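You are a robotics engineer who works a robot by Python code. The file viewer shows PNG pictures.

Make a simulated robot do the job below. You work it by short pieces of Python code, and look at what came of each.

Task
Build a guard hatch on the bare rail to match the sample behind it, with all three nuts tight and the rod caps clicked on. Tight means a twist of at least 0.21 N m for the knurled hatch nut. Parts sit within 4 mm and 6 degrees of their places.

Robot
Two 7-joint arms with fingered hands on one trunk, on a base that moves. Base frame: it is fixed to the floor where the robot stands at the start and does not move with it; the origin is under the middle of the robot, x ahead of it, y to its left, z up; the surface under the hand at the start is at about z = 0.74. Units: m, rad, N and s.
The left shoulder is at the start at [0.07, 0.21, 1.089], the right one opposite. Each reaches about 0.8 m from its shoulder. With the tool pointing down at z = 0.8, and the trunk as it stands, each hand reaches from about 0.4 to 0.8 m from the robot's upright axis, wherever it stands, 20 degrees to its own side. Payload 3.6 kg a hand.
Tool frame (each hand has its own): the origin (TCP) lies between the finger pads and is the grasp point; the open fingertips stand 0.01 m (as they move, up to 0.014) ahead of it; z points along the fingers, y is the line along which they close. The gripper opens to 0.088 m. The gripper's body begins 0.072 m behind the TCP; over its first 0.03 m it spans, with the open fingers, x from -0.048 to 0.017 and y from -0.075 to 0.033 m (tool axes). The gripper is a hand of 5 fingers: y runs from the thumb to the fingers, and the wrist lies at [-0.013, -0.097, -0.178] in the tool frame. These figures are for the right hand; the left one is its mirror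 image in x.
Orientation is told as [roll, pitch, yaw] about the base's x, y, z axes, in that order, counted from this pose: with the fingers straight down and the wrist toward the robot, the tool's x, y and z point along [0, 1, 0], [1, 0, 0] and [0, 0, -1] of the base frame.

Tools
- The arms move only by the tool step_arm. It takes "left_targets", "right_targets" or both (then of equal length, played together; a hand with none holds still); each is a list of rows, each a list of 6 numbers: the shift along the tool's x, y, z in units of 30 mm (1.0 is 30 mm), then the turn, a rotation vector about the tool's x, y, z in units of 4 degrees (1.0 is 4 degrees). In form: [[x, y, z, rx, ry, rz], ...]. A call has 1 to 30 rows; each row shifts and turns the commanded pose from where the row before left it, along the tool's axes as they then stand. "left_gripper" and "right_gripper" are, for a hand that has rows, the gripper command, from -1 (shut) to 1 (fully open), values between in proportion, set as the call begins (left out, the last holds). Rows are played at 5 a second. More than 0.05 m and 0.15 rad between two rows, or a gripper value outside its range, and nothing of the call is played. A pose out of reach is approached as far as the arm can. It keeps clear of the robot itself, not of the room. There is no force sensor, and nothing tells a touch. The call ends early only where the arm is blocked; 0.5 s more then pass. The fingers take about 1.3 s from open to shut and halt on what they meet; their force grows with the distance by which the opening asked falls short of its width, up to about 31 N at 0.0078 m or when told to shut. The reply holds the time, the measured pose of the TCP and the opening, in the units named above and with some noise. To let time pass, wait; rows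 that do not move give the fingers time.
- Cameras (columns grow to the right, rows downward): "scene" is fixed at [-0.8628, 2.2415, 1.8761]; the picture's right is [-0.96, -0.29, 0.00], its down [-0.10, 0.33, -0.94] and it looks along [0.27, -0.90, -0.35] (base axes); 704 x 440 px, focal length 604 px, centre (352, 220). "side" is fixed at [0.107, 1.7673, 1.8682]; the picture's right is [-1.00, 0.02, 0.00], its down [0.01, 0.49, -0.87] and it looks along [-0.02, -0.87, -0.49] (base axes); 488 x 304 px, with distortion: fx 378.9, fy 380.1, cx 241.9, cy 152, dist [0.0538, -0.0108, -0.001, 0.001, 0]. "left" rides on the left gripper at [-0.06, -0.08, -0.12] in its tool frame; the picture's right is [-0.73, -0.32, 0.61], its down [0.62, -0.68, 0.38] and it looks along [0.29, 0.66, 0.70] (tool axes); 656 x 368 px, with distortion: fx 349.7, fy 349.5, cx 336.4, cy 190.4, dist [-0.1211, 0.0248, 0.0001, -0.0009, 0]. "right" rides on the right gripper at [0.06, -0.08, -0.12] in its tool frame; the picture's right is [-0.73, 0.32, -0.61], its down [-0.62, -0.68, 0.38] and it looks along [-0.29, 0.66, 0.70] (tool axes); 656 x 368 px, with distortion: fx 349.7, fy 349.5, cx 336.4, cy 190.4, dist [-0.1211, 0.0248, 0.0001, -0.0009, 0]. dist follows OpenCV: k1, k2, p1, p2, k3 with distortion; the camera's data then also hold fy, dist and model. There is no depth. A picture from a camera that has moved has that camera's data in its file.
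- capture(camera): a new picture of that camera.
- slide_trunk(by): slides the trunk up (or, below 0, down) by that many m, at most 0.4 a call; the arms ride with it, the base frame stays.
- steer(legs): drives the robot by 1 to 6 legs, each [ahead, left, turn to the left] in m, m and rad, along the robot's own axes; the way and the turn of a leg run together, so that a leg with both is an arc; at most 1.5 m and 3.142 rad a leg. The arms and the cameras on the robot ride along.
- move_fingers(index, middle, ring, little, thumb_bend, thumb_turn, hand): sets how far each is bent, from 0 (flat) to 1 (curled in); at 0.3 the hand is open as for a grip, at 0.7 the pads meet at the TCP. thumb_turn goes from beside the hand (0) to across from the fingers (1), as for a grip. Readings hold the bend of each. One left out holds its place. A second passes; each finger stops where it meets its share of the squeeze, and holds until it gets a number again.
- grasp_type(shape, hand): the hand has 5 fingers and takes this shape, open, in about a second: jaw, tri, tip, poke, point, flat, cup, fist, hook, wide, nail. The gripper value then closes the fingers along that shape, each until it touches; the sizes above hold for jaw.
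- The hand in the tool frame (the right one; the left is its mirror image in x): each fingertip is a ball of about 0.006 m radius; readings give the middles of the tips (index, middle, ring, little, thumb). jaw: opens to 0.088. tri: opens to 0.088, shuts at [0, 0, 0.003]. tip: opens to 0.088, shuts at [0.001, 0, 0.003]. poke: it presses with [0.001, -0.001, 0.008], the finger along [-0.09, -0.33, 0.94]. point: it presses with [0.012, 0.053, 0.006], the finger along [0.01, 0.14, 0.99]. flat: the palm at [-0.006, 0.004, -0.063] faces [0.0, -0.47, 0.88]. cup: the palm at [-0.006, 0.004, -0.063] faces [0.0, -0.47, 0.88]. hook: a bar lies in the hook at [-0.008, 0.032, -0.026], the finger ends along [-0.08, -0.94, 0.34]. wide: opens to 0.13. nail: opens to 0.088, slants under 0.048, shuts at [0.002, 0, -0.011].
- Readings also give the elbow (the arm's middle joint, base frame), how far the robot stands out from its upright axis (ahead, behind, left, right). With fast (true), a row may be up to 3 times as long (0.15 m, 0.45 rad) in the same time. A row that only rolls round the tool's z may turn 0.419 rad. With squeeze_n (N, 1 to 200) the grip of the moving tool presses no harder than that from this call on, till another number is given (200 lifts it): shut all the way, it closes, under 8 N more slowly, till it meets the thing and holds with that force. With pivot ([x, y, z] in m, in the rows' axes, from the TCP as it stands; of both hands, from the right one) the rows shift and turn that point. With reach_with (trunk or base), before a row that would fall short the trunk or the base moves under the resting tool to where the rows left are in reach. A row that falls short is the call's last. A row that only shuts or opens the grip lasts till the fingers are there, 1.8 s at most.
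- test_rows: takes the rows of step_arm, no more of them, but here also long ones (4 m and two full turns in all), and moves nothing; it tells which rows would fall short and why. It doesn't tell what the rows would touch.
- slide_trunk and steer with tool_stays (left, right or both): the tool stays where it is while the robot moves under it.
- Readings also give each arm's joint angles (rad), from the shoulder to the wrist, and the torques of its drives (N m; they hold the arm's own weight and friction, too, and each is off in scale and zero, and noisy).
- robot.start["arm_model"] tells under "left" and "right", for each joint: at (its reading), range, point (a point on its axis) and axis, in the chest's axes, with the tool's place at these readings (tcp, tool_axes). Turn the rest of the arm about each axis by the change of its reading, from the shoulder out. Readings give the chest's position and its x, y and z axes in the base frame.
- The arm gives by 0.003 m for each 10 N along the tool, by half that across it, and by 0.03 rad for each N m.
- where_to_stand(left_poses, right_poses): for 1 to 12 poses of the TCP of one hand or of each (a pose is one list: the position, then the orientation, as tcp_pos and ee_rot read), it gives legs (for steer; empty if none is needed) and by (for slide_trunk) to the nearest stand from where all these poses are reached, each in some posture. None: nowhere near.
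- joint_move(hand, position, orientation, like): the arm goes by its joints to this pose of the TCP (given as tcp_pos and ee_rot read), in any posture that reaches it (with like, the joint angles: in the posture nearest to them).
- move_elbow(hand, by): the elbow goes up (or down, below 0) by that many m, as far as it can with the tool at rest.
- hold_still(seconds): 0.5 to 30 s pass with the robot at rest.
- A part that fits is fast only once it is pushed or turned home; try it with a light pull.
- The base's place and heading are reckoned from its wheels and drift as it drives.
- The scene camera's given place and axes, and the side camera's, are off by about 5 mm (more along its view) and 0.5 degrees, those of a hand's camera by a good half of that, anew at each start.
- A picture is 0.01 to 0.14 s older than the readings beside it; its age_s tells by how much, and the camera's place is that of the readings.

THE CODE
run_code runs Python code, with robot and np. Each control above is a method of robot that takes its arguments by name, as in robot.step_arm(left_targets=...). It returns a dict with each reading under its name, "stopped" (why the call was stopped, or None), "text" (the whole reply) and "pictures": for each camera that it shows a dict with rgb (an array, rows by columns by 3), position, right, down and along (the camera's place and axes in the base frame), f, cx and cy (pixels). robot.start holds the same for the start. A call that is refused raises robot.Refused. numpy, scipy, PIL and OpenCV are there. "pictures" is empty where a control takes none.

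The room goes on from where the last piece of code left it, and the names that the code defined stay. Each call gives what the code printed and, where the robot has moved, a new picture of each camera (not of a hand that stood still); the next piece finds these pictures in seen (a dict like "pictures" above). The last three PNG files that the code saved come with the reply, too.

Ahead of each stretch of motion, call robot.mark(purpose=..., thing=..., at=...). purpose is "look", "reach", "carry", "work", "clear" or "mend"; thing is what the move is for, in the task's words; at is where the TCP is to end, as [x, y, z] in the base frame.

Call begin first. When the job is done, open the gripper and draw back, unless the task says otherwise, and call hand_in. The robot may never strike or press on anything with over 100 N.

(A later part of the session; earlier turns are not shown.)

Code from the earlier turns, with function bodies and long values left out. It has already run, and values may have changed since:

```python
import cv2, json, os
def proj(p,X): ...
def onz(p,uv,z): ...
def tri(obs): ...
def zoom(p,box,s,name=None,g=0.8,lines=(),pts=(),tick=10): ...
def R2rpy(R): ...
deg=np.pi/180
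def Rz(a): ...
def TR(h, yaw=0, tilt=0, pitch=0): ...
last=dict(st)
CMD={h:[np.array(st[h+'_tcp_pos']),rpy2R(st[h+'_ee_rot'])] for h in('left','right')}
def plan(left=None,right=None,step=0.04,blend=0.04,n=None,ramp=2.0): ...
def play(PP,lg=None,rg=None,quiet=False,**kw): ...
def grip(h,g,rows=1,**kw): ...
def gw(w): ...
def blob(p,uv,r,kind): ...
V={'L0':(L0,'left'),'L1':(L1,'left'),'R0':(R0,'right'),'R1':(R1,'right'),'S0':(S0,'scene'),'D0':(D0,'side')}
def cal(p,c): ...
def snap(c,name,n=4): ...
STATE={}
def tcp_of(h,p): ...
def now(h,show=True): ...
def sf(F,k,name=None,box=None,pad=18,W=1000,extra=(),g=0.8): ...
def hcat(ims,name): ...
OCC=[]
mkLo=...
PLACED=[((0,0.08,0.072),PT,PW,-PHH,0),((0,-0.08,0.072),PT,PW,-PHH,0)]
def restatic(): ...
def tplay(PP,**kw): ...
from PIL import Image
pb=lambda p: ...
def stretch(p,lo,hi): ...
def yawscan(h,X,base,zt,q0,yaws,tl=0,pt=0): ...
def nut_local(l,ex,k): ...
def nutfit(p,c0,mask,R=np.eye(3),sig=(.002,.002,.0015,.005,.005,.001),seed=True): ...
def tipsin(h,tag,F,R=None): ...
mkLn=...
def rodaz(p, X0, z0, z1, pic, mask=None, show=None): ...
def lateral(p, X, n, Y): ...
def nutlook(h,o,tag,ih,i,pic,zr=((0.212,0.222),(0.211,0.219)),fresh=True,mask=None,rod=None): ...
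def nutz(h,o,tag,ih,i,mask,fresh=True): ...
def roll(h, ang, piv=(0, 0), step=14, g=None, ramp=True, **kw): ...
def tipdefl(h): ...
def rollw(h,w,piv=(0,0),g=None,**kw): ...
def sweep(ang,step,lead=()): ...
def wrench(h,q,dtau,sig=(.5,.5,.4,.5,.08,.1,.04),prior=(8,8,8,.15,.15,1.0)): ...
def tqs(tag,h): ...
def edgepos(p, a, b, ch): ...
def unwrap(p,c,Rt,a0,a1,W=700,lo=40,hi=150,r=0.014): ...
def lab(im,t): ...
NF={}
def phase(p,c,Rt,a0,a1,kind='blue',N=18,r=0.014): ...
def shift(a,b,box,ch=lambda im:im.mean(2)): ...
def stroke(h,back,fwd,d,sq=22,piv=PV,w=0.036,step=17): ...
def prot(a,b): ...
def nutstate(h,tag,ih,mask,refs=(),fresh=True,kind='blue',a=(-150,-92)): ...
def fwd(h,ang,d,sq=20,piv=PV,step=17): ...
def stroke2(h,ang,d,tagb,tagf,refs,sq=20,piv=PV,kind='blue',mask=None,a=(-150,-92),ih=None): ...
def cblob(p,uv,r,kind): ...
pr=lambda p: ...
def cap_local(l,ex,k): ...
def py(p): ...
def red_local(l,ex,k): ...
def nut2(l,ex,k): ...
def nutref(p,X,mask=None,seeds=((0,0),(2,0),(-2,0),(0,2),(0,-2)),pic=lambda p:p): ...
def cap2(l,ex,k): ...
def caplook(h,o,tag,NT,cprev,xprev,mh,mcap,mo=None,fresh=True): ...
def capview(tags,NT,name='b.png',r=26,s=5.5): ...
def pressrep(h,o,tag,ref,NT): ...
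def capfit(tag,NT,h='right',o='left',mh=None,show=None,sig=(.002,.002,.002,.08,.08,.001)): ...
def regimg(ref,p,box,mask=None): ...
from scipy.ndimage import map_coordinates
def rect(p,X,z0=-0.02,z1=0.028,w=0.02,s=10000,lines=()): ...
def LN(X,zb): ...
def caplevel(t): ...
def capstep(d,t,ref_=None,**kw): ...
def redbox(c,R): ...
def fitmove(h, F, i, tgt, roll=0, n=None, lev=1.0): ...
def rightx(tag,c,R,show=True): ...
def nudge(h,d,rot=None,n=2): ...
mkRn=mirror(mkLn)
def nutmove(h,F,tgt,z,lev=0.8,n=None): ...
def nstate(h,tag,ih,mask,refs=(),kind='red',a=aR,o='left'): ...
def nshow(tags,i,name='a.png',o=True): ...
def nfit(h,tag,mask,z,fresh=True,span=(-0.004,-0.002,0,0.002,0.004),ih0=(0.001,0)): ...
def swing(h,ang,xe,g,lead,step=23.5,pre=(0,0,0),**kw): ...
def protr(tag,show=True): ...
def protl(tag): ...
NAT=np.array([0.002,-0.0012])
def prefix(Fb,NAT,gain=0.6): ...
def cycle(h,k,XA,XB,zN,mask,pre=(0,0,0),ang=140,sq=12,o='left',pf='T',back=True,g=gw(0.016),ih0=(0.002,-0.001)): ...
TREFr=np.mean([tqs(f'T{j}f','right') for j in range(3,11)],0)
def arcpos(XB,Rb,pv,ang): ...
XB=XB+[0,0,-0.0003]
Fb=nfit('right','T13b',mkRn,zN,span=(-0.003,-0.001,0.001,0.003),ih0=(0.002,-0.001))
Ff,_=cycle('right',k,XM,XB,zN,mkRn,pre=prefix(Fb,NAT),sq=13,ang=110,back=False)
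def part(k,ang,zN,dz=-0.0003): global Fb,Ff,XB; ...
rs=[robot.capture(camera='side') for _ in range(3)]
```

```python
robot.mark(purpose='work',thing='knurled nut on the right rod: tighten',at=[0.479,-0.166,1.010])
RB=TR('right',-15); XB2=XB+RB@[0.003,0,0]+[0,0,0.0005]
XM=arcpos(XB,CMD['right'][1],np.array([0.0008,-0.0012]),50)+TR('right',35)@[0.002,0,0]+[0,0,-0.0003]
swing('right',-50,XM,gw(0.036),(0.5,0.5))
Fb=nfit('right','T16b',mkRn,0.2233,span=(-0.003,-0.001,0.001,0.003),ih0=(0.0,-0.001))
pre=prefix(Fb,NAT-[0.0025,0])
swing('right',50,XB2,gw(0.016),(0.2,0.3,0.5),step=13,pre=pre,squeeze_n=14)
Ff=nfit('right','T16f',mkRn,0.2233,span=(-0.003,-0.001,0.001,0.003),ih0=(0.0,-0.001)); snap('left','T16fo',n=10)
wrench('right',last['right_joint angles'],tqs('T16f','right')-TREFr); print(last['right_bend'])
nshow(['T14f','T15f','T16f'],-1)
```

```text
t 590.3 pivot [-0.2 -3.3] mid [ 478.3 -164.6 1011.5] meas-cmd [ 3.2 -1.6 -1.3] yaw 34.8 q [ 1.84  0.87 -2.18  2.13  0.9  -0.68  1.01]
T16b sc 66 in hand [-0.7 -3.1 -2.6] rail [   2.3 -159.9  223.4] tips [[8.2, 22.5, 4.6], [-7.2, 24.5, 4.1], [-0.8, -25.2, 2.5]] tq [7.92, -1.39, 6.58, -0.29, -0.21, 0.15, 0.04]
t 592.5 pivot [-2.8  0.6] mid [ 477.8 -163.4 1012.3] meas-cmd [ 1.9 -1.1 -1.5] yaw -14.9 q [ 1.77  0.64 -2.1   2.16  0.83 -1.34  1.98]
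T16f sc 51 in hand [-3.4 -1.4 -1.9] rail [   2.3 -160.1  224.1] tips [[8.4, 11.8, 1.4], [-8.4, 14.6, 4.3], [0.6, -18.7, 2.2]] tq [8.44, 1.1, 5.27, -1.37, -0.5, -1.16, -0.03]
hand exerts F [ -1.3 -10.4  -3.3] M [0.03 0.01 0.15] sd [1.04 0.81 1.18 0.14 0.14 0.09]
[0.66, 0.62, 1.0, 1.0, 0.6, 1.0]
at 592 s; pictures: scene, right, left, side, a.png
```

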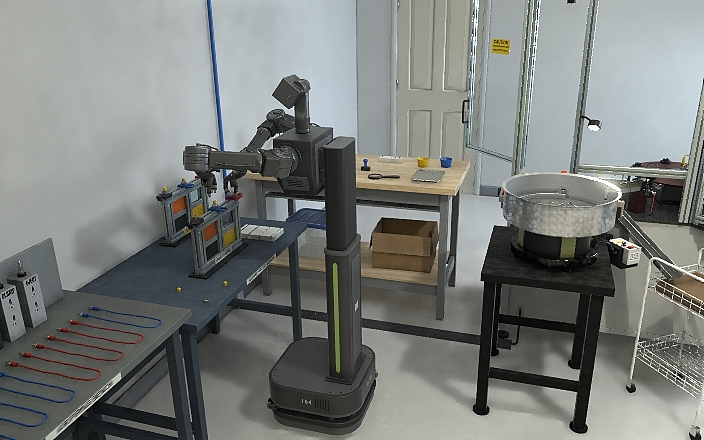

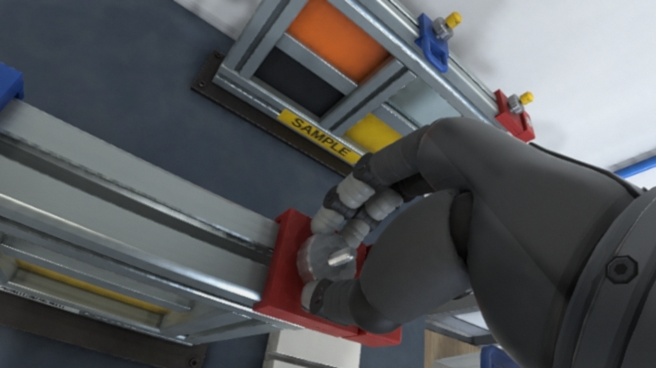

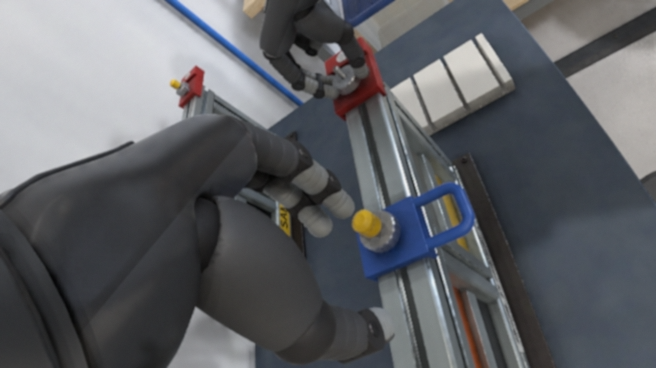

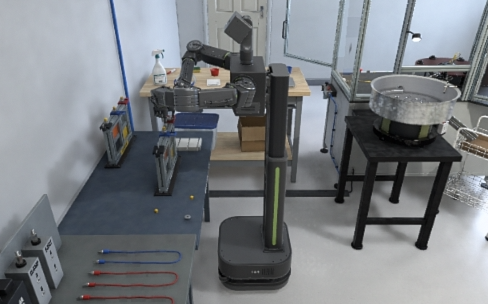

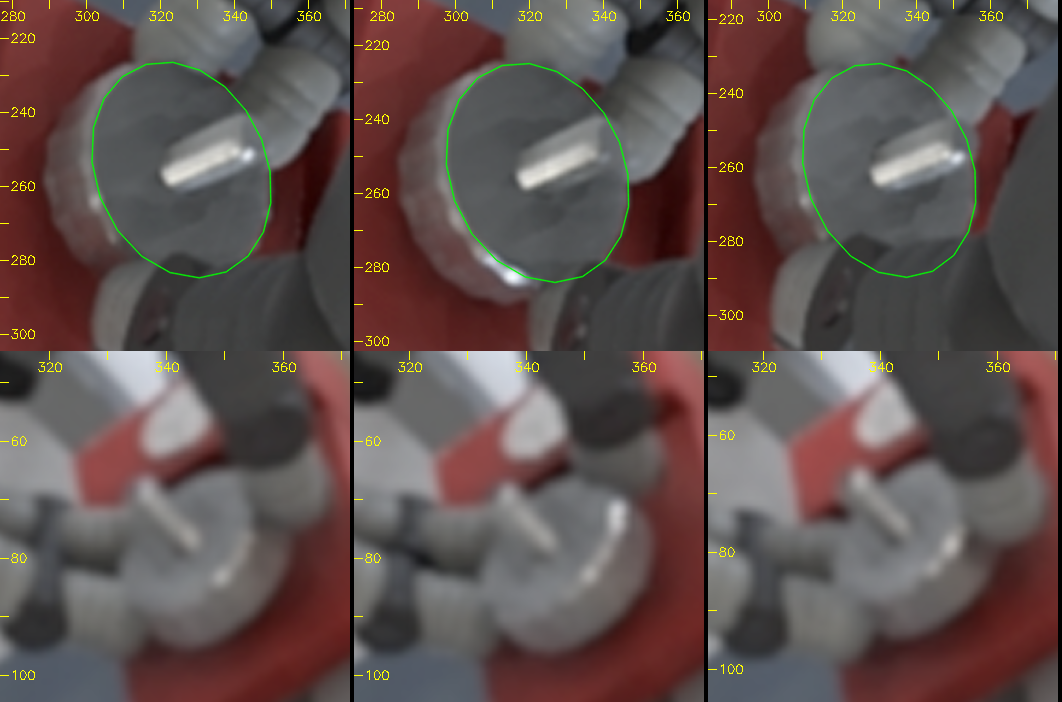

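```python
def ph(tag,a=(95,150),kind='red'):
    p=cal(*V[tag]); F=NF[tag]; yaw=R2rpy(F['Rt'])[2]/deg
    ph_,am,rs,e=phase(p,F['c'],Rz(yaw),*a,kind=kind); return ph_,yaw,am,rs
for k in range(3,17):
    o=[]
    for s in 'bf':
        t=f'T{k}{s}'
        if t in NF and 'Rt' in NF[t]:
            a=ph(t); o.append('%s hand %.1f world %.1f amp %.2f res %.2f'%(t,a[0],(a[0]+a[1])%20,a[2],a[3]))
    print(' | '.join(o))
def unroll(tag,a0=70,a1=190):
    p=cal(*V[tag]); F=NF[tag]; yaw=R2rpy(F['Rt'])[2]/deg; a=np.linspace(a0,a1,720)*deg; z=np.linspace(0.003,-0.014,110)
    A,Z=np.meshgrid(a,z); P=F['c']+np.c_[0.014*np.cos(A.ravel()),0.014*np.sin(A.ravel()),Z.ravel()]@Rz(yaw).T
    uv=proj(p,P).reshape(*A.shape,2).astype(np.float32); im=cv2.remap(stretch(p,20,170)['rgb'],uv[...,0],uv[...,1],cv2.INTER_CUBIC); im=np.ascontiguousarray(np.clip(im,0,255).astype(np.uint8))
    for d in range(80,190,20): c=int((d-a0)*6); cv2.line(im,(c,0),(c,10),(255,255,0),1)
    cv2.putText(im,tag,(3,22),0,0.5,(255,255,0),1); return im
Image.fromarray(np.concatenate([unroll(t) for t in('T13b','T13f','T14b','T14f','T15b','T15f','T16b','T16f')],0)).save('a.png')
hcat([protr(t) for t in('T13f','T14f','T15f','T16f')],'b.png')
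```

```text
T3b hand 18.7 world 3.7 amp 0.30 res 0.09 | T3f hand 15.3 world 0.2 amp 0.34 res 0.15
T4b hand 13.7 world 18.4 amp 0.28 res 0.09 | T4f hand 12.1 world 17.0 amp 0.31 res 0.11
T5b hand 11.5 world 16.4 amp 0.32 res 0.12 | T5f hand 15.0 world 19.8 amp 0.32 res 0.15
T6b hand 14.0 world 18.7 amp 0.28 res 0.13 | T6f hand 2.7 world 7.4 amp 0.27 res 0.09
T7b hand 0.7 world 5.3 amp 0.30 res 0.07 | T7f hand 13.0 world 17.7 amp 0.34 res 0.13
T8b hand 16.0 world 0.6 amp 0.34 res 0.11 | T8f hand 15.8 world 0.6 amp 0.32 res 0.11
T9b hand 15.7 world 0.5 amp 0.33 res 0.11 | T9f hand 7.4 world 12.3 amp 0.33 res 0.15
T10b hand 7.5 world 12.2 amp 0.25 res 0.07 | T10f hand 16.6 world 1.4 amp 0.35 res 0.14
T11b hand 15.5 world 0.5 amp 0.25 res 0.08 | T11f hand 6.3 world 11.1 amp 0.32 res 0.08
T12b hand 17.1 world 11.6 amp 0.30 res 0.11 | T12f hand 1.3 world 6.0 amp 0.27 res 0.07
T13b hand 11.7 world 6.3 amp 0.31 res 0.15 | T13f hand 4.6 world 9.5 amp 0.36 res 0.16
T14b hand 13.8 world 8.4 amp 0.29 res 0.15 | T14f hand 2.0 world 6.9 amp 0.38 res 0.10
T15b hand 12.1 world 6.8 amp 0.33 res 0.13 | T15f hand 10.1 world 15.1 amp 0.35 res 0.12
T16b hand 2.7 world 17.3 amp 0.34 res 0.14 | T16f hand 0.8 world 5.9 amp 0.28 res 0.10
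at 592 s; pictures: a.png, b.png
```

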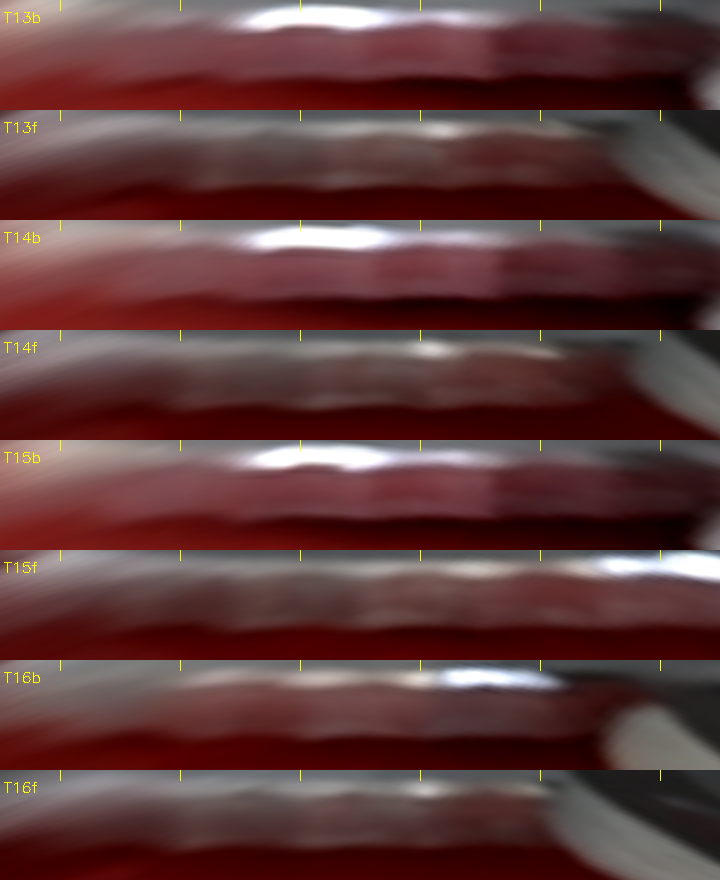

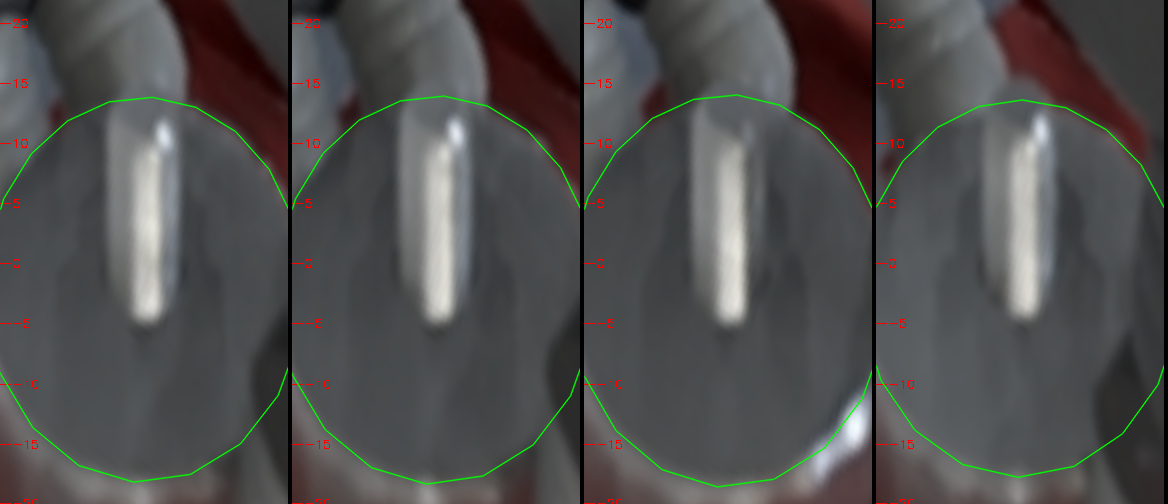

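```python
def streak(tag,c=None):
    p=cal(*V[tag]); c=NF[tag]['c'] if c is None else c
    d=c[:2]-p['position'][:2]; n=np.r_[d[1],-d[0],0]/np.linalg.norm(d); m=np.r_[d,0]/np.linalg.norm(d)
    zs=np.arange(-0.006,0.020,0.00005); ws=np.arange(-0.002,0.0025,0.0001)
    P=c-m*0.003+ws[None,:,None]*n+zs[:,None,None]*np.array([0,0,1.0]); uv=proj(p,P.reshape(-1,3)).reshape(len(zs),len(ws),2)
    G=map_coordinates(p['rgb'][...,0].astype(np.float32),[uv[...,1],uv[...,0]],order=3)
    j=np.argmax(G[(zs>0.002)&(zs<0.009)].mean(0)); g=G[:,max(j-6,0):j+1].mean(1); dg=np.gradient(g)
    def cen(lo,hi,s):
        k=(zs>lo)&(zs<hi); i=np.nonzero(k)[0][np.argmax(s*dg[k])]; w=np.clip(s*dg[i-25:i+26],0,None)**2; return (w*zs[i-25:i+26]).sum()/w.sum()
    a,b_=cen(-0.004,0.003,1),cen(0.008,0.017,-1); return a*1e3,b_*1e3
cum=75
for k in range(1,17):
    if k>1: cum+={12:70,13:110,14:110,15:110,16:50}.get(k,140)
    if k==6: continue
    a,b_=streak(f'T{k}f'); print(k,round(cum/360,2),round(a,2),round(b_,2),'len',round(b_-a,2),'len-turns',round(b_-a-cum/360,2),'top-turns',round(b_-cum/360,2))
```

```text
1 0.21 -0.81 9.52 len 10.33 len-turns 10.12 top-turns 9.32
2 0.6 -0.78 10.14 len 10.92 len-turns 10.32 top-turns 9.55
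3 0.99 -0.64 10.27 len 10.91 len-turns 9.92 top-turns 9.29
4 1.38 -0.77 10.72 len 11.5 len-turns 10.12 top-turns 9.35
5 1.76 -0.78 10.78 len 11.55 len-turns 9.79 top-turns 9.01
7 2.54 -0.79 11.65 len 12.44 len-turns 9.9 top-turns 9.11
8 2.93 -0.73 11.78 len 12.51 len-turns 9.58 top-turns 8.85
9 3.32 -0.71 12.17 len 12.88 len-turns 9.56 top-turns 8.85
10 3.71 -0.77 12.46 len 13.23 len-turns 9.52 top-turns 8.75
11 4.1 -0.92 12.72 len 13.65 len-turns 9.55 top-turns 8.63
12 4.29 -0.8 13.01 len 13.81 len-turns 9.52 top-turns 8.72
13 4.6 -0.83 13.23 len 14.06 len-turns 9.46 top-turns 8.63
14 4.9 -0.83 13.53 len 14.35 len-turns 9.45 top-turns 8.62
15 5.21 -0.88 13.52 len 14.4 len-turns 9.19 top-turns 8.32
16 5.35 -0.61 13.81 len 14.42 len-turns 9.08 top-turns 8.46
at 592 s; pictures: none, as the robot has not moved
```

```python
def tstep(h,ang,tag,pv,mask,TREF,z=0.2233,a=(95,150),kind='red',ih0=(0,-0.001),**kw):
    rollw(h,[ang*0.5,ang*0.5],pv,**kw)
    F=nfit(h,tag,mask,z,span=(-0.003,-0.001,0.001,0.003),ih0=ih0); p_=ph(tag,a,kind); print('   phase hand %.1f world %.1f amp %.2f res %.2f'%(p_[0],(p_[0]+p_[1])%20,p_[2],p_[3]))
    if TREF is not None: wrench(h,last[h+'_joint angles'],tqs(tag,h)-TREF)
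    return F
tstep('right',8,'T17a',(0,-0.001),mkRn,TREFr,ih0=(-0.002,-0.001))
tstep('right',8,'T17b',(0,-0.001),mkRn,TREFr,ih0=(-0.002,-0.001))
Image.fromarray(np.concatenate([unroll(t) for t in('T16f','T17a','T17b')],0)).save('b.png'); nshow(['T16f','T17a','T17b'],-1,o=False)
```

```text
t 593.5
right pos [ 0.482  -0.1614  1.0093] rpy [  0.   -0.1 -23.1] w 0.0182 | meas-cmd mm [ 3.   1.9 -3. ] deg [-0.04 -0.11 -0.15] q [1.81, 0.569, -2.133, 2.129, 0.904, -1.398, 2.131] elb [0.3439, -0.3965, 1.3221]
T17a sc 17 in hand [-5.8 -1.6 -1.2] rail [   2.3 -159.4  223.7] tips [[6.5, 9.8, 1.5], [-8.4, 14.6, 4.3], [4.9, -15.3, 2.4]] tq [8.68, 1.32, 3.57, -0.95, 0.1, -1.23, -0.09]
   phase hand 16.4 world 13.1 amp 1.38 res 1.23
hand exerts F [ -3.1 -12.2  -4.1] M [0.09 0.1  0.16] sd [1.01 0.8  1.16 0.14 0.13 0.09]
t 594.5
right pos [ 0.4832 -0.1612  1.0113] rpy [  0.3  -0.2 -31.1] w 0.0191 | meas-cmd mm [ 4.2  2.3 -1. ] deg [ 0.21 -0.32 -0.05] q [1.861, 0.497, -2.182, 2.1, 0.995, -1.417, 2.278] elb [0.3502, -0.375, 1.3356]
T17b sc 18 in hand [-5.7  0.9 -0.5] rail [   5.1 -159.9  222.7] tips [[6.8, 11.8, 2.7], [-7.5, 16.1, 3.3], [0.9, -17.0, 2.6]] tq [8.17, 0.65, 3.75, -0.3, 0.35, -1.1, -0.14]
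   phase hand 19.3 world 8.1 amp 0.39 res 0.88
hand exerts F [ -4.5 -11.8  -3.6] M [0.05 0.13 0.18] sd [0.98 0.79 1.14 0.14 0.13 0.09]
at 594 s; pictures: scene, right, side, b.png, a.png
```

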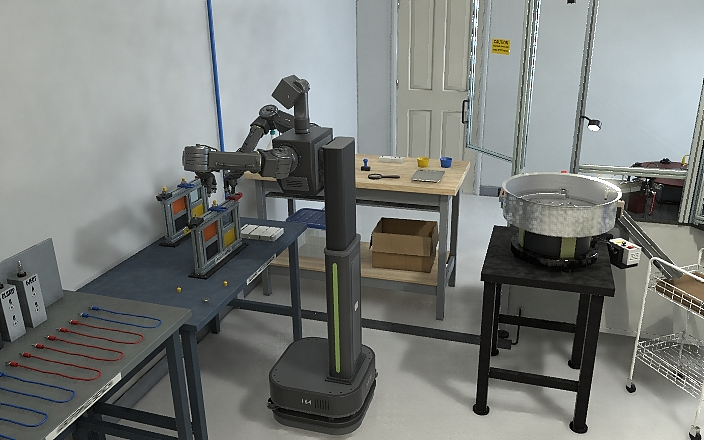

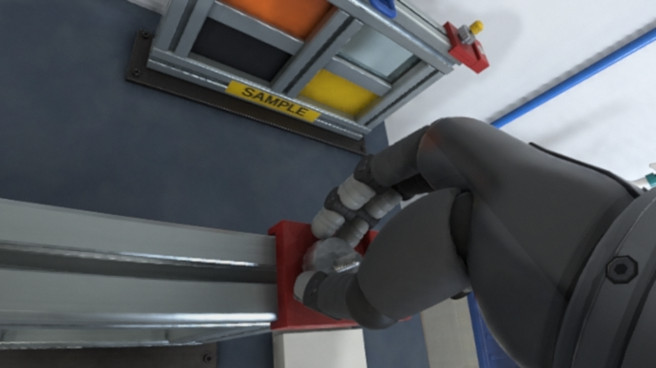

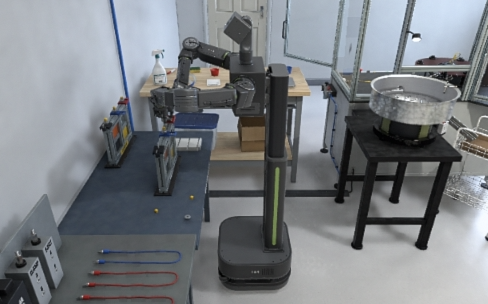

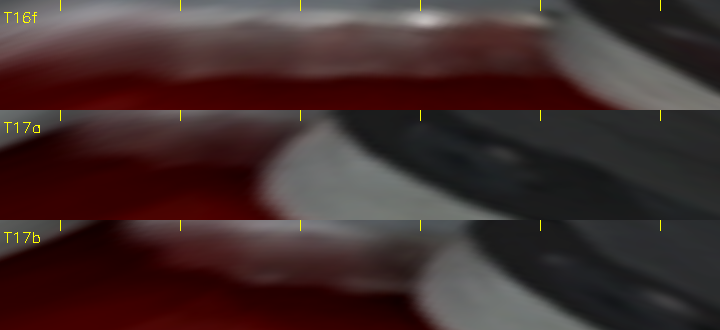

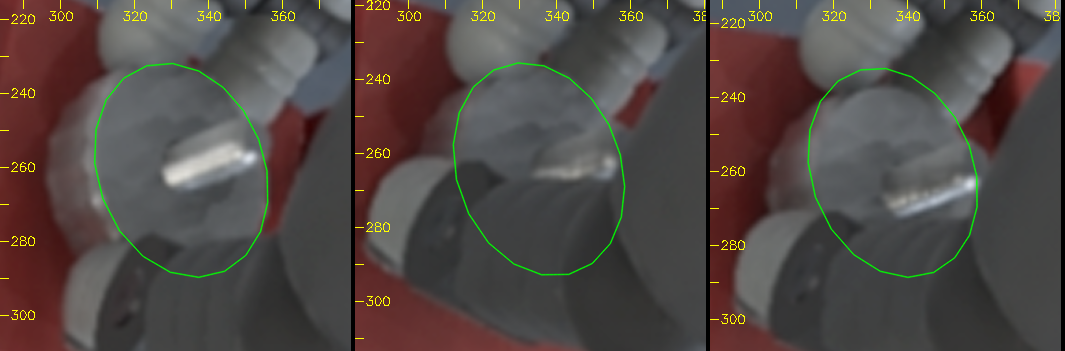

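```python
XBn=XB+[0,0.0005,0.0003]
XM=arcpos(XBn,RB,np.array([0.0008,-0.0012]),32)
ang=R2rpy(CMD['right'][1])[2]/deg-17; print(ang,XM,CMD['right'][0])
swing('right',ang,XM,gw(0.036),(0.5,0.5),step=16,pre=(-0.0005,-0.003,0))
Fb=nfit('right','T18b',mkRn,0.2233,span=(-0.003,-0.001,0.001,0.003),ih0=(0.002,-0.001)); snap('left','T18bo',n=10)
p_=ph('T18b'); print('phase hand %.1f world %.1f amp %.2f res %.2f'%(p_[0],(p_[0]+p_[1])%20,p_[2],p_[3]))
for t in('T12b','T13b','T14b','T15b','T16b','T18b'): a,b_=streak(t); print(t,round(a,2),round(b_,2),round(b_-a,2))
hcat([protr(t) for t in('T12b','T14b','T15b','T16b','T18b')],'b.png'); nshow(['T16f','T18b'],-1)
```

```text
-48.00000000000004 [ 0.4787 -0.1649  1.0121] [ 0.479  -0.1635  1.0123]
t 596.4 pivot [ 0.1 -1.9] mid [ 478.8 -165.7 1012.1] meas-cmd [ 2.6 -1.4 -3. ] yaw 16.7 q [ 1.83  0.81 -2.17  2.18  0.75 -0.92  1.45]
T18b sc 64 in hand [ 0.2 -3.6 -3.4] rail [   3.9 -159.4  224.1] tips [[6.6, 23.8, 2.9], [-7.1, 23.4, 3.5], [0.0, -24.7, 3.7]] tq [7.43, -1.07, 6.97, -0.25, -0.31, 0.06, 0.09]
phase hand 11.5 world 8.2 amp 0.32 res 0.16
T12b -0.39 12.8 13.19
T13b 0.0 13.37 13.37
T14b 0.38 13.47 13.09
T15b 0.3 13.92 13.62
T16b -0.63 14.42 15.05
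T18b -0.73 13.19 13.92
at 596 s; pictures: scene, right, side, b.png, a.png
```

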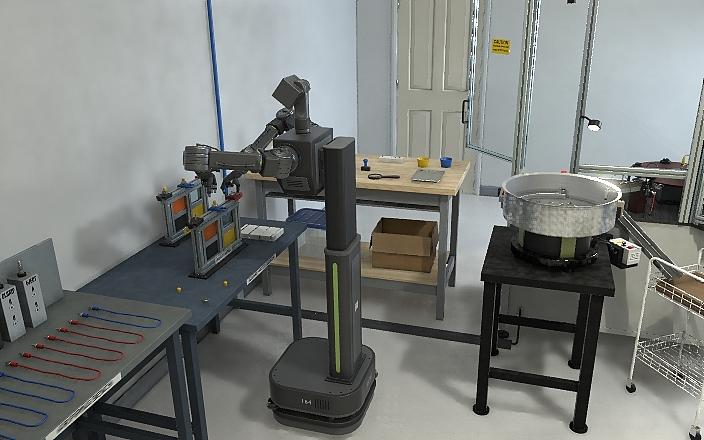

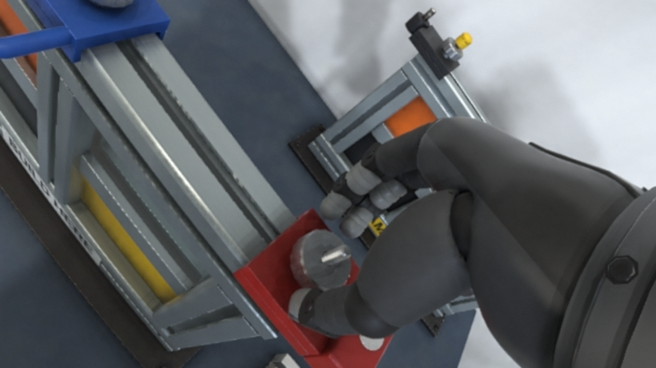

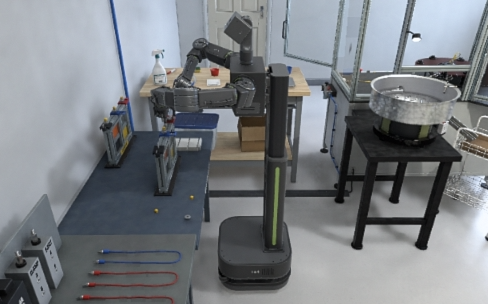

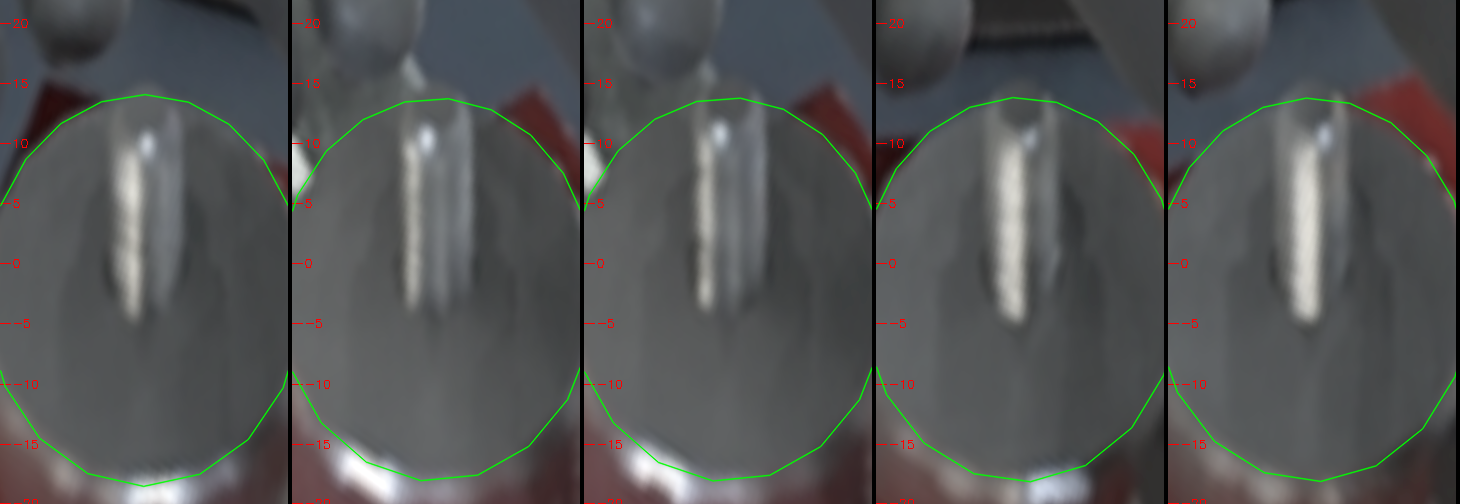

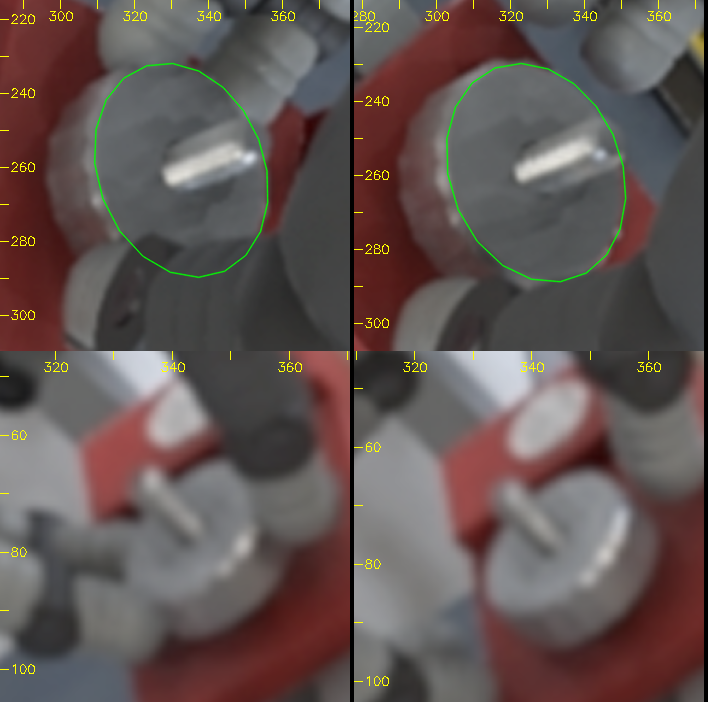

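```python
pre=prefix(Fb,NAT-[0.0005,0],0.8); print(pre)
x,R=CMD['right']
play({'right':[(x+pre*0.7,R),(x+pre,R),(x+pre,R)]},rg=gw(0.016),squeeze_n=13,quiet=True)
F=nfit('right','T18c',mkRn,0.2233,span=(-0.003,-0.001,0.001,0.003),ih0=(0.002,-0.001)); p_=ph('T18c'); print('   phase hand %.1f world %.1f amp %.2f res %.2f'%(p_[0],(p_[0]+p_[1])%20,p_[2],p_[3]))
for j,t in enumerate(('T18d','T18e','T18g')):
    tstep('right',9,t,(0.0008,-0.0012),mkRn,None,ih0=(0.002,-0.001))
    wrench('right',last['right_joint angles'],tqs(t,'right')-tqs('T18c','right'))
Image.fromarray(np.concatenate([unroll(t) for t in('T18b','T18c','T18d','T18e','T18g')],0)).save('b.png'); nshow(['T18c','T18d','T18e','T18g'],-1,o=False)
```

```text
[-0.0016 -0.0015 -0.    ]
T18c sc 55 in hand [ 0.  -0.6 -2.3] rail [   3.5 -161.9  223.7] tips [[6.7, 15.5, 3.0], [-8.0, 14.9, 2.7], [-1.3, -17.9, 1.3]] tq [8.24, -1.57, 8.31, -0.72, -0.82, 0.28, 0.16]
   phase hand 11.5 world 8.0 amp 0.29 res 0.18
t 598.4
right pos [ 0.4794 -0.1662  1.0093] rpy [0.1 0.1 7.8] w 0.02 | meas-cmd mm [ 2.3  0.5 -2.8] deg [ 0.1   0.13 -0.21] q [1.798, 0.784, -2.136, 2.194, 0.744, -1.051, 1.597] elb [0.3073, -0.449, 1.3115]
T18d sc 55 in hand [-0.1 -1.1 -2.5] rail [   2.7 -160.2  223.9] tips [[8.0, 15.3, 2.7], [-7.6, 15.3, 1.6], [-1.1, -19.4, 1.6]] tq [8.34, -0.74, 7.81, -1.18, -0.91, -0.2, 0.16]
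   phase hand 19.2 world 6.9 amp 0.29 res 0.09
hand exerts F [ 0.6 -2.  -0.1] M [-0.   -0.04 -0.08] sd [1.11 0.87 1.27 0.13 0.14 0.09]
t 599.4
right pos [ 0.4795 -0.1661  1.0095] rpy [ 0.1  0.1 -1. ] w 0.0195 | meas-cmd mm [ 2.5  0.8 -2.6] deg [ 0.12  0.06 -0.03] q [1.772, 0.744, -2.101, 2.192, 0.756, -1.183, 1.74] elb [0.3154, -0.4364, 1.3075]
T18e sc 56 in hand [-0.4 -1.2 -2.2] rail [   3.2 -160.   223.4] tips [[8.0, 15.3, 2.7], [-7.4, 14.2, 3.5], [-2.8, -18.2, 1.6]] tq [8.62, 0.12, 7.57, -1.24, -1.07, -0.43, 0.18]
   phase hand 8.0 world 7.0 amp 0.35 res 0.12
hand exerts F [ 1.2 -3.3  0.1] M [ 0.04 -0.1  -0.08] sd [1.09 0.84 1.24 0.14 0.14 0.09]
t 600.1
right pos [ 0.4796 -0.1669  1.0106] rpy [ 0.2  0.1 -9.5] w 0.019 | meas-cmd mm [ 2.8  0.1 -1.5] deg [0.19 0.08 0.49] q [1.754, 0.696, -2.086, 2.182, 0.782, -1.293, 1.88] elb [0.3249, -0.4254, 1.3067]
T18g sc 54 in hand [-0.8 -1.1 -2.8] rail [   1.9 -159.3  223.6] tips [[8.0, 15.3, 2.7], [-7.4, 14.2, 3.5], [-2.8, -18.2, 1.6]] tq [8.33, 0.49, 6.54, -1.34, -0.58, -0.77, 0.25]
   phase hand 15.6 world 6.1 amp 0.25 res 0.09
hand exerts F [-0.3 -4.8 -0.4] M [ 0.04 -0.05 -0.25] sd [1.06 0.82 1.21 0.14 0.14 0.09]
at 600 s; pictures: scene, right, side, b.png, a.png
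```

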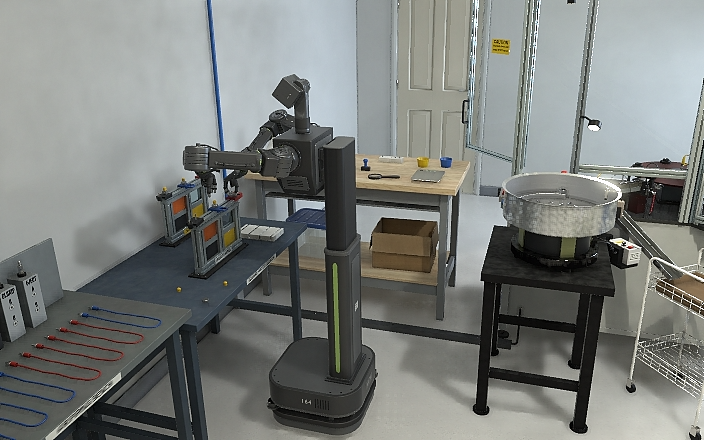

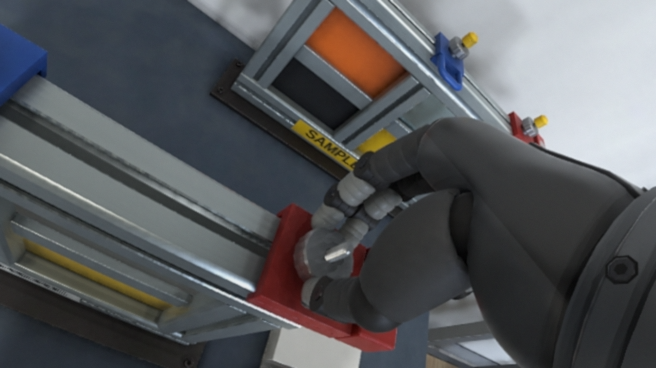

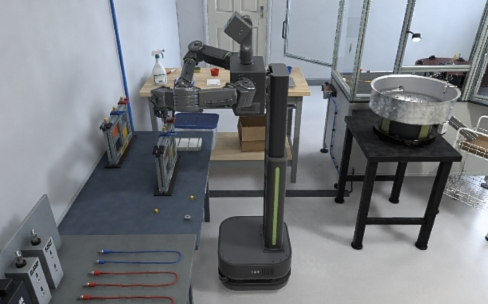

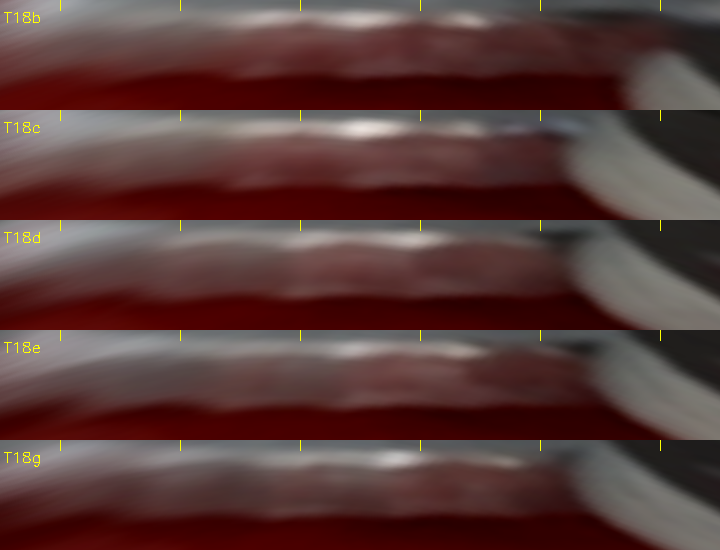

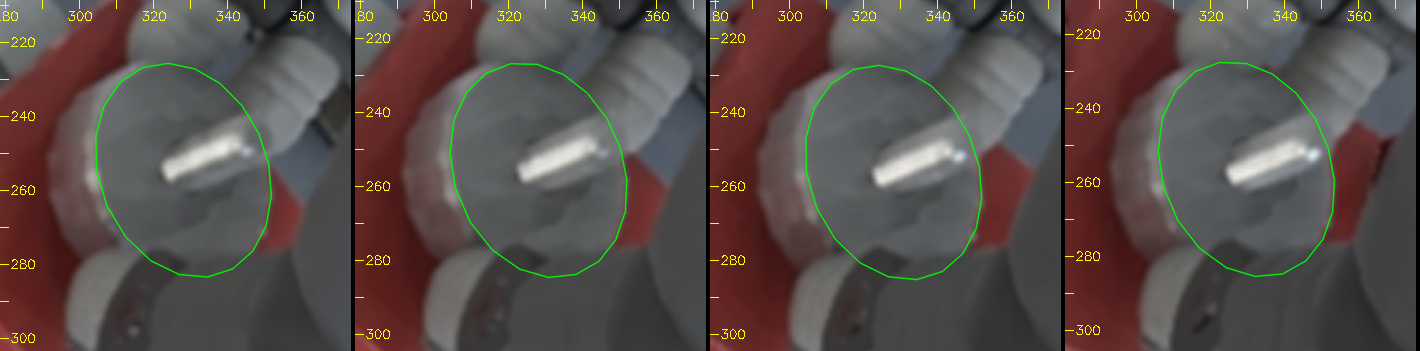

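```python
rollw('right',[0.2,0.3,5,7,6],(0.0008,-0.0012),g=gw(0.0125),squeeze_n=20)
F=nfit('right','T19f',mkRn,0.2233,span=(-0.003,-0.001,0.001,0.003),ih0=(0.0,-0.001)); p_=ph('T19f'); print('   phase hand %.1f world %.1f amp %.2f res %.2f'%(p_[0],(p_[0]+p_[1])%20,p_[2],p_[3]))
y1=last['right_ee_rot'][2]/deg; ya=R2rpy(tcp_of('right',V['T19f'][0])[1])[2]/deg
robot.mark(purpose='clear',thing='knurled nut on the right rod',at=[0.479,-0.166,1.05])
grip('right',gw(0.036))
F=nfit('right','T19o',mkRn,0.2233,span=(-0.003,-0.001,0.001,0.003),ih0=(0.0,-0.001)); p_=ph('T19o'); print('   phase hand %.1f world %.1f amp %.2f res %.2f'%(p_[0],(p_[0]+p_[1])%20,p_[2],p_[3]))
print('yaw loaded',y1,ya,'free',last['right_ee_rot'][2]/deg,R2rpy(tcp_of('right',V['T19o'][0])[1])[2]/deg)
wrench('right',last['right_joint angles'],tqs('T19f','right')-tqs('T19o','right'))
nshow(['T18g','T19f','T19o'],-1,o=False)
```

```text
t 601.5
right pos [ 0.4784 -0.1664  1.0104] rpy [ -0.1   0.2 -28.3] w 0.0175 | meas-cmd mm [ 1.9  0.9 -1.7] deg [0.03 0.18 0.2 ] q [1.868, 0.525, -2.203, 2.124, 0.965, -1.384, 2.239] elb [0.3449, -0.3839, 1.3418]
T19f sc 59 in hand [-0.9 -0.1 -1.5] rail [   2.1 -160.   224.4] tips [[9.1, 14.6, 3.2], [-7.4, 14.2, 3.5], [-3.4, -17.3, 2.0]] tq [9.2, 0.37, 5.39, -1.4, -0.37, -0.75, 0.35]
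   phase hand 1.6 world 13.5 amp 0.36 res 0.15
t 603.1 chest [0.0064, -0.0416, 1.2736]
right pos [ 0.4788 -0.1685  1.0104] rpy [  0.    0.2 -28.6] w 0.0361 | meas-cmd mm [ 2.3 -1.2 -1.7] deg [ 0.11  0.2  -0.09] q [1.868, 0.524, -2.199, 2.121, 0.97, -1.389, 2.241] elb [0.3451, -0.3816, 1.339]
T19o sc 74 in hand [ 0.6 -1.7 -2.3] rail [   1.9 -159.4  224.2] tips [[8.9, 23.7, 3.5], [-7.7, 24.1, 2.8], [-0.4, -24.6, 1.9]] tq [8.45, -0.15, 6.04, -0.46, -0.36, -0.18, 0.05]
   phase hand 3.8 world 15.2 amp 0.43 res 0.14
yaw loaded -28.304115079462665 -28.11216946843955 free -28.590593977028078 -28.593878409594986
hand exerts F [ 1.2 -1.6  0.3] M [-0.03 -0.03 -0.38] sd [0.99 0.79 1.16 0.14 0.13 0.09]
at 603 s; pictures: scene, right, side, a.png
```

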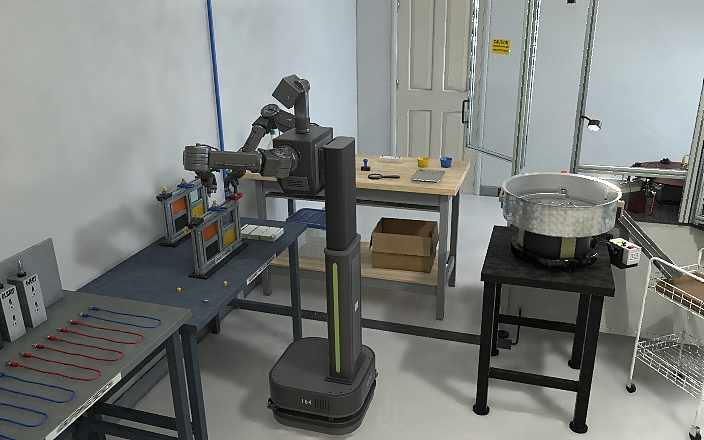

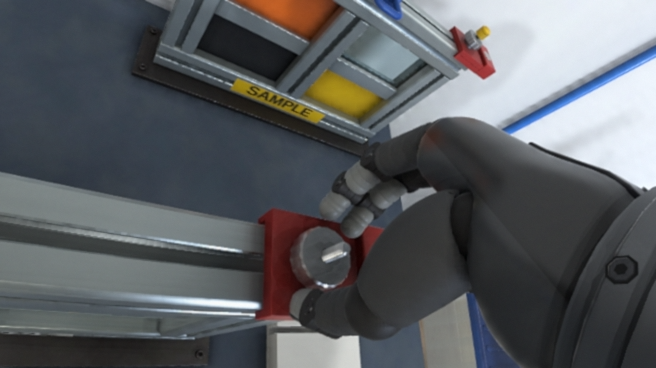

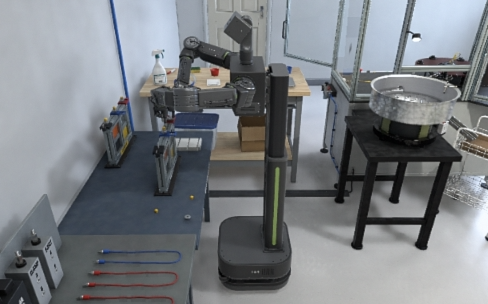

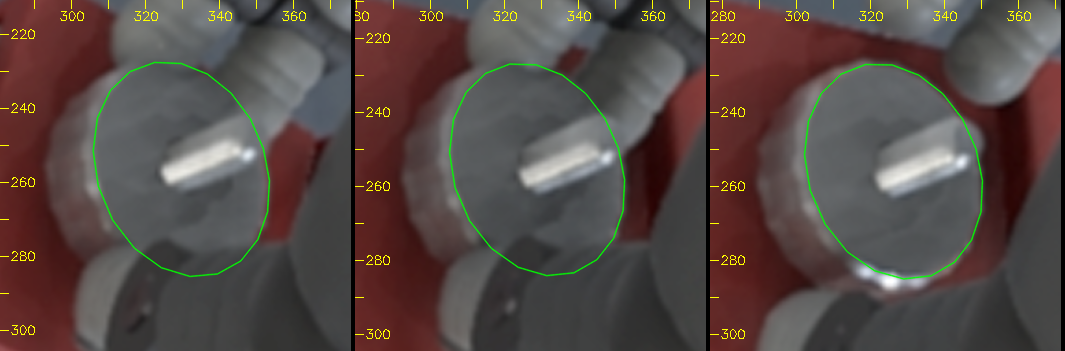

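```python
PLACED.append(((0.001,-0.159,0.223),0.014,0.014,-0.014,0.0)); restatic()
robot.mark(purpose='reach',thing='knurled nut for the left rod',at=[0.333,0.367,0.752])
xr,Rr=CMD['right']
WL=[(np.array([0.40,0.24,1.075]),TR('left',-50)),(np.array([0.337,0.36,0.92]),TR('left',-25)),(np.array([0.333,0.367,0.815]),TR('left',-20))]
WR=[(xr+[0,0,0.055],Rr),(np.array([0.466,-0.05,1.085]),TR('right',72))]
PP=plan(left=WL,right=WR,step=0.032,blend=0.03); print(len(PP['left']))
print([round(float(np.linalg.norm(a[0]-b_[0])),2) for a,b_ in zip(PP['left'],PP['right'])])
r=tplay(PP,lg=gw(0.044),rg=gw(0.044))
now('left'); pl_=snap('left','M1l',n=8); pr_=snap('right','M1r',n=8)
u=proj(pl_,[0.333,0.367,0.755])[0]; print(u); zoom(pl_,(u[0]-70,u[1]-70,u[0]+70,u[1]+70),5,'a.png');
```

```text
22
[0.22, 0.24, 0.26, 0.28, 0.3, 0.32, 0.33, 0.35, 0.37, 0.38, 0.4, 0.41, 0.42, 0.44, 0.45, 0.47, 0.48, 0.49, 0.5, 0.5, 0.51, 0.51]
t 609.3 chest [0.005, -0.0404, 1.2721]
left pos [0.3346 0.3686 0.8146] rpy [  0.1   0.2 -20.2] w 0.0443 | meas-cmd mm [ 1.6  1.6 -0.4] deg [ 0.17  0.12 -0.17] q [1.243, 1.503, -2.279, 1.833, -0.7, -0.136, 2.004] elb [0.102, 0.4731, 1.2424]
right pos [ 0.4706 -0.0521  1.0843] rpy [-0.1  0.2 71.7] w 0.0436 | meas-cmd mm [ 4.6 -2.1 -0.7] deg [-0.2  -0.06 -0.32] q [1.943, 0.592, -2.058, 1.929, 1.792, -0.572, -0.03] elb [0.3316, -0.3978, 1.3578]
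left cam-implied [0.3348 0.3699 0.8149] -cmd mm [ 1.8  2.9 -0.1] deg [-0.02  0.23  0.1 ]
[414.1073 284.4556]
at 609 s; pictures: scene, right, left, side, a.png
```

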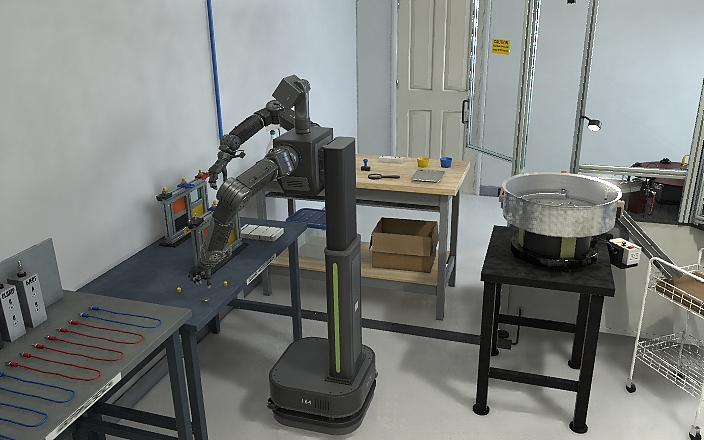

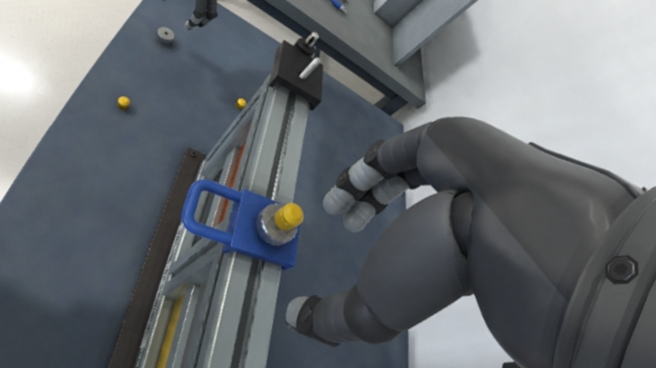

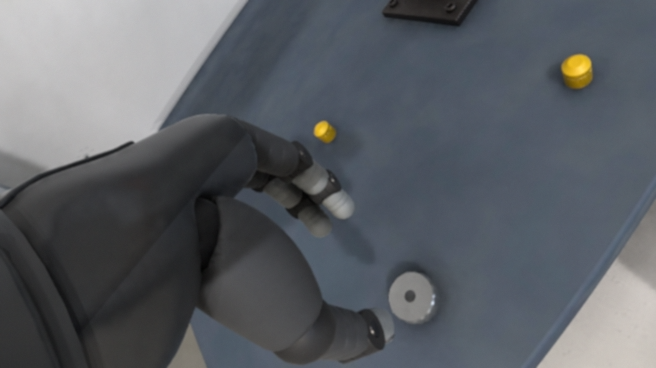

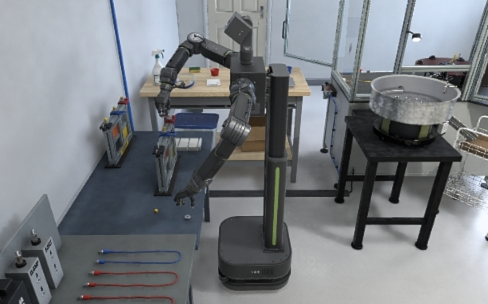

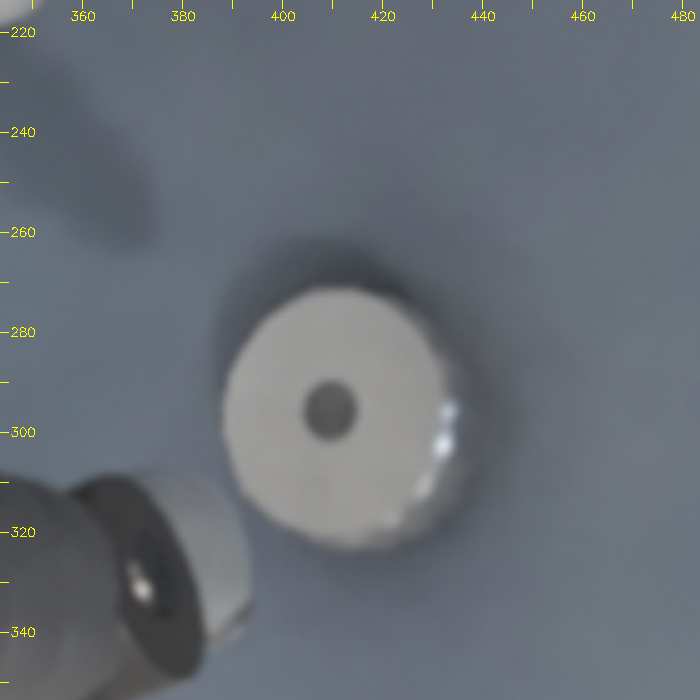

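```python
OCC[:]=[]; X=onz(pl_,blob(pl_,(409.5,295.5),6,'dark'),0.755); FN=nutfit(pl_,X,mkLo,sig=(.002,.002,.001,.005,.005,.001))
CAPS=[]
for ul,ur in(((577,72),(124,102)),((324,132),(241,103))):
    a=blob(pl_,ul,22,'yellow'); b_=blob(pr_,ur,10,'yellow'); c=onz(pl_,a,0.7495); print(c,onz(pr_,b_,0.7495),tri([(pl_,a),(pr_,b_)])[0]); CAPS.append(c)
ihNl=(np.array([0.0003,0.0011,-0.003]),None)
Rt=TR('left',-20); xt=FN['c']-Rt@ihNl[0]
robot.mark(purpose='reach',thing='knurled nut for the left rod',at=[float(v) for v in xt])
off=np.array([0.0018,0.002,-0.0015])
tplay(plan(left=[(xt-off+[0,0,0.035],Rt),(xt-off+[0,0,0.007],Rt)],step=0.018,blend=0.02))
x,R=now('left'); pl_=snap('left','M2l',n=8); FN=nutfit(pl_,FN['c'],mkLn,sig=(.002,.002,.001,.005,.005,.001)); print('nut in hand',R.T@(FN['c']-x)*1e3); print(last['left_fingertips'],last['left_joint torques'])
sf(FN,0,'a.png',W=500,pad=40);
```

```text
c [0.3311 0.3731 0.7553] rot deg [ 0.   -0.02 -0.  ] ex [] | sd mm [0.46 0.21 0.86] deg [0.29 0.28 0.06] [] [(61, 0.23)] 
[0.3292 0.2163 0.7495] [0.3306 0.2163 0.7495] [0.33   0.2162 0.7491]
[0.4843 0.3201 0.7495] [0.4881 0.3207 0.7495] [0.4876 0.3205 0.7482]
t 610.9 chest [0.0051, -0.0403, 1.2721]
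left pos [0.33   0.3726 0.7606] rpy [  0.1   0.2 -20.2] w 0.0443 | meas-cmd mm [ 1.8  1.4 -0.2] deg [ 0.17  0.12 -0.17] q [0.897, 1.358, -2.066, 1.649, -1.258, -0.23, 2.588] elb [0.1296, 0.4635, 1.2068]
left cam-implied [0.3299 0.3716 0.7606] -cmd mm [ 1.7  0.4 -0.2] deg [-0.04  0.17 -0.1 ]
c [0.3312 0.3721 0.7555] rot deg [-0.02  0.01 -0.  ] ex [] | sd mm [0.43 0.17 0.59] deg [0.28 0.27 0.06] [] [(111, 0.16)] 
nut in hand [0.9388 1.0758 5.0822]
[[-0.0072, 0.0289, 0.004], [0.0072, 0.0281, 0.0035], [0.0203, -0.0056, -0.0456], [0.0297, -0.0074, -0.0521], [-0.0004, -0.0288, 0.0013]] [6.4, 7.81, 3.02, 0.86, 0.01, -0.39, 0.02]
at 611 s; pictures: scene, left, side, a.png
```

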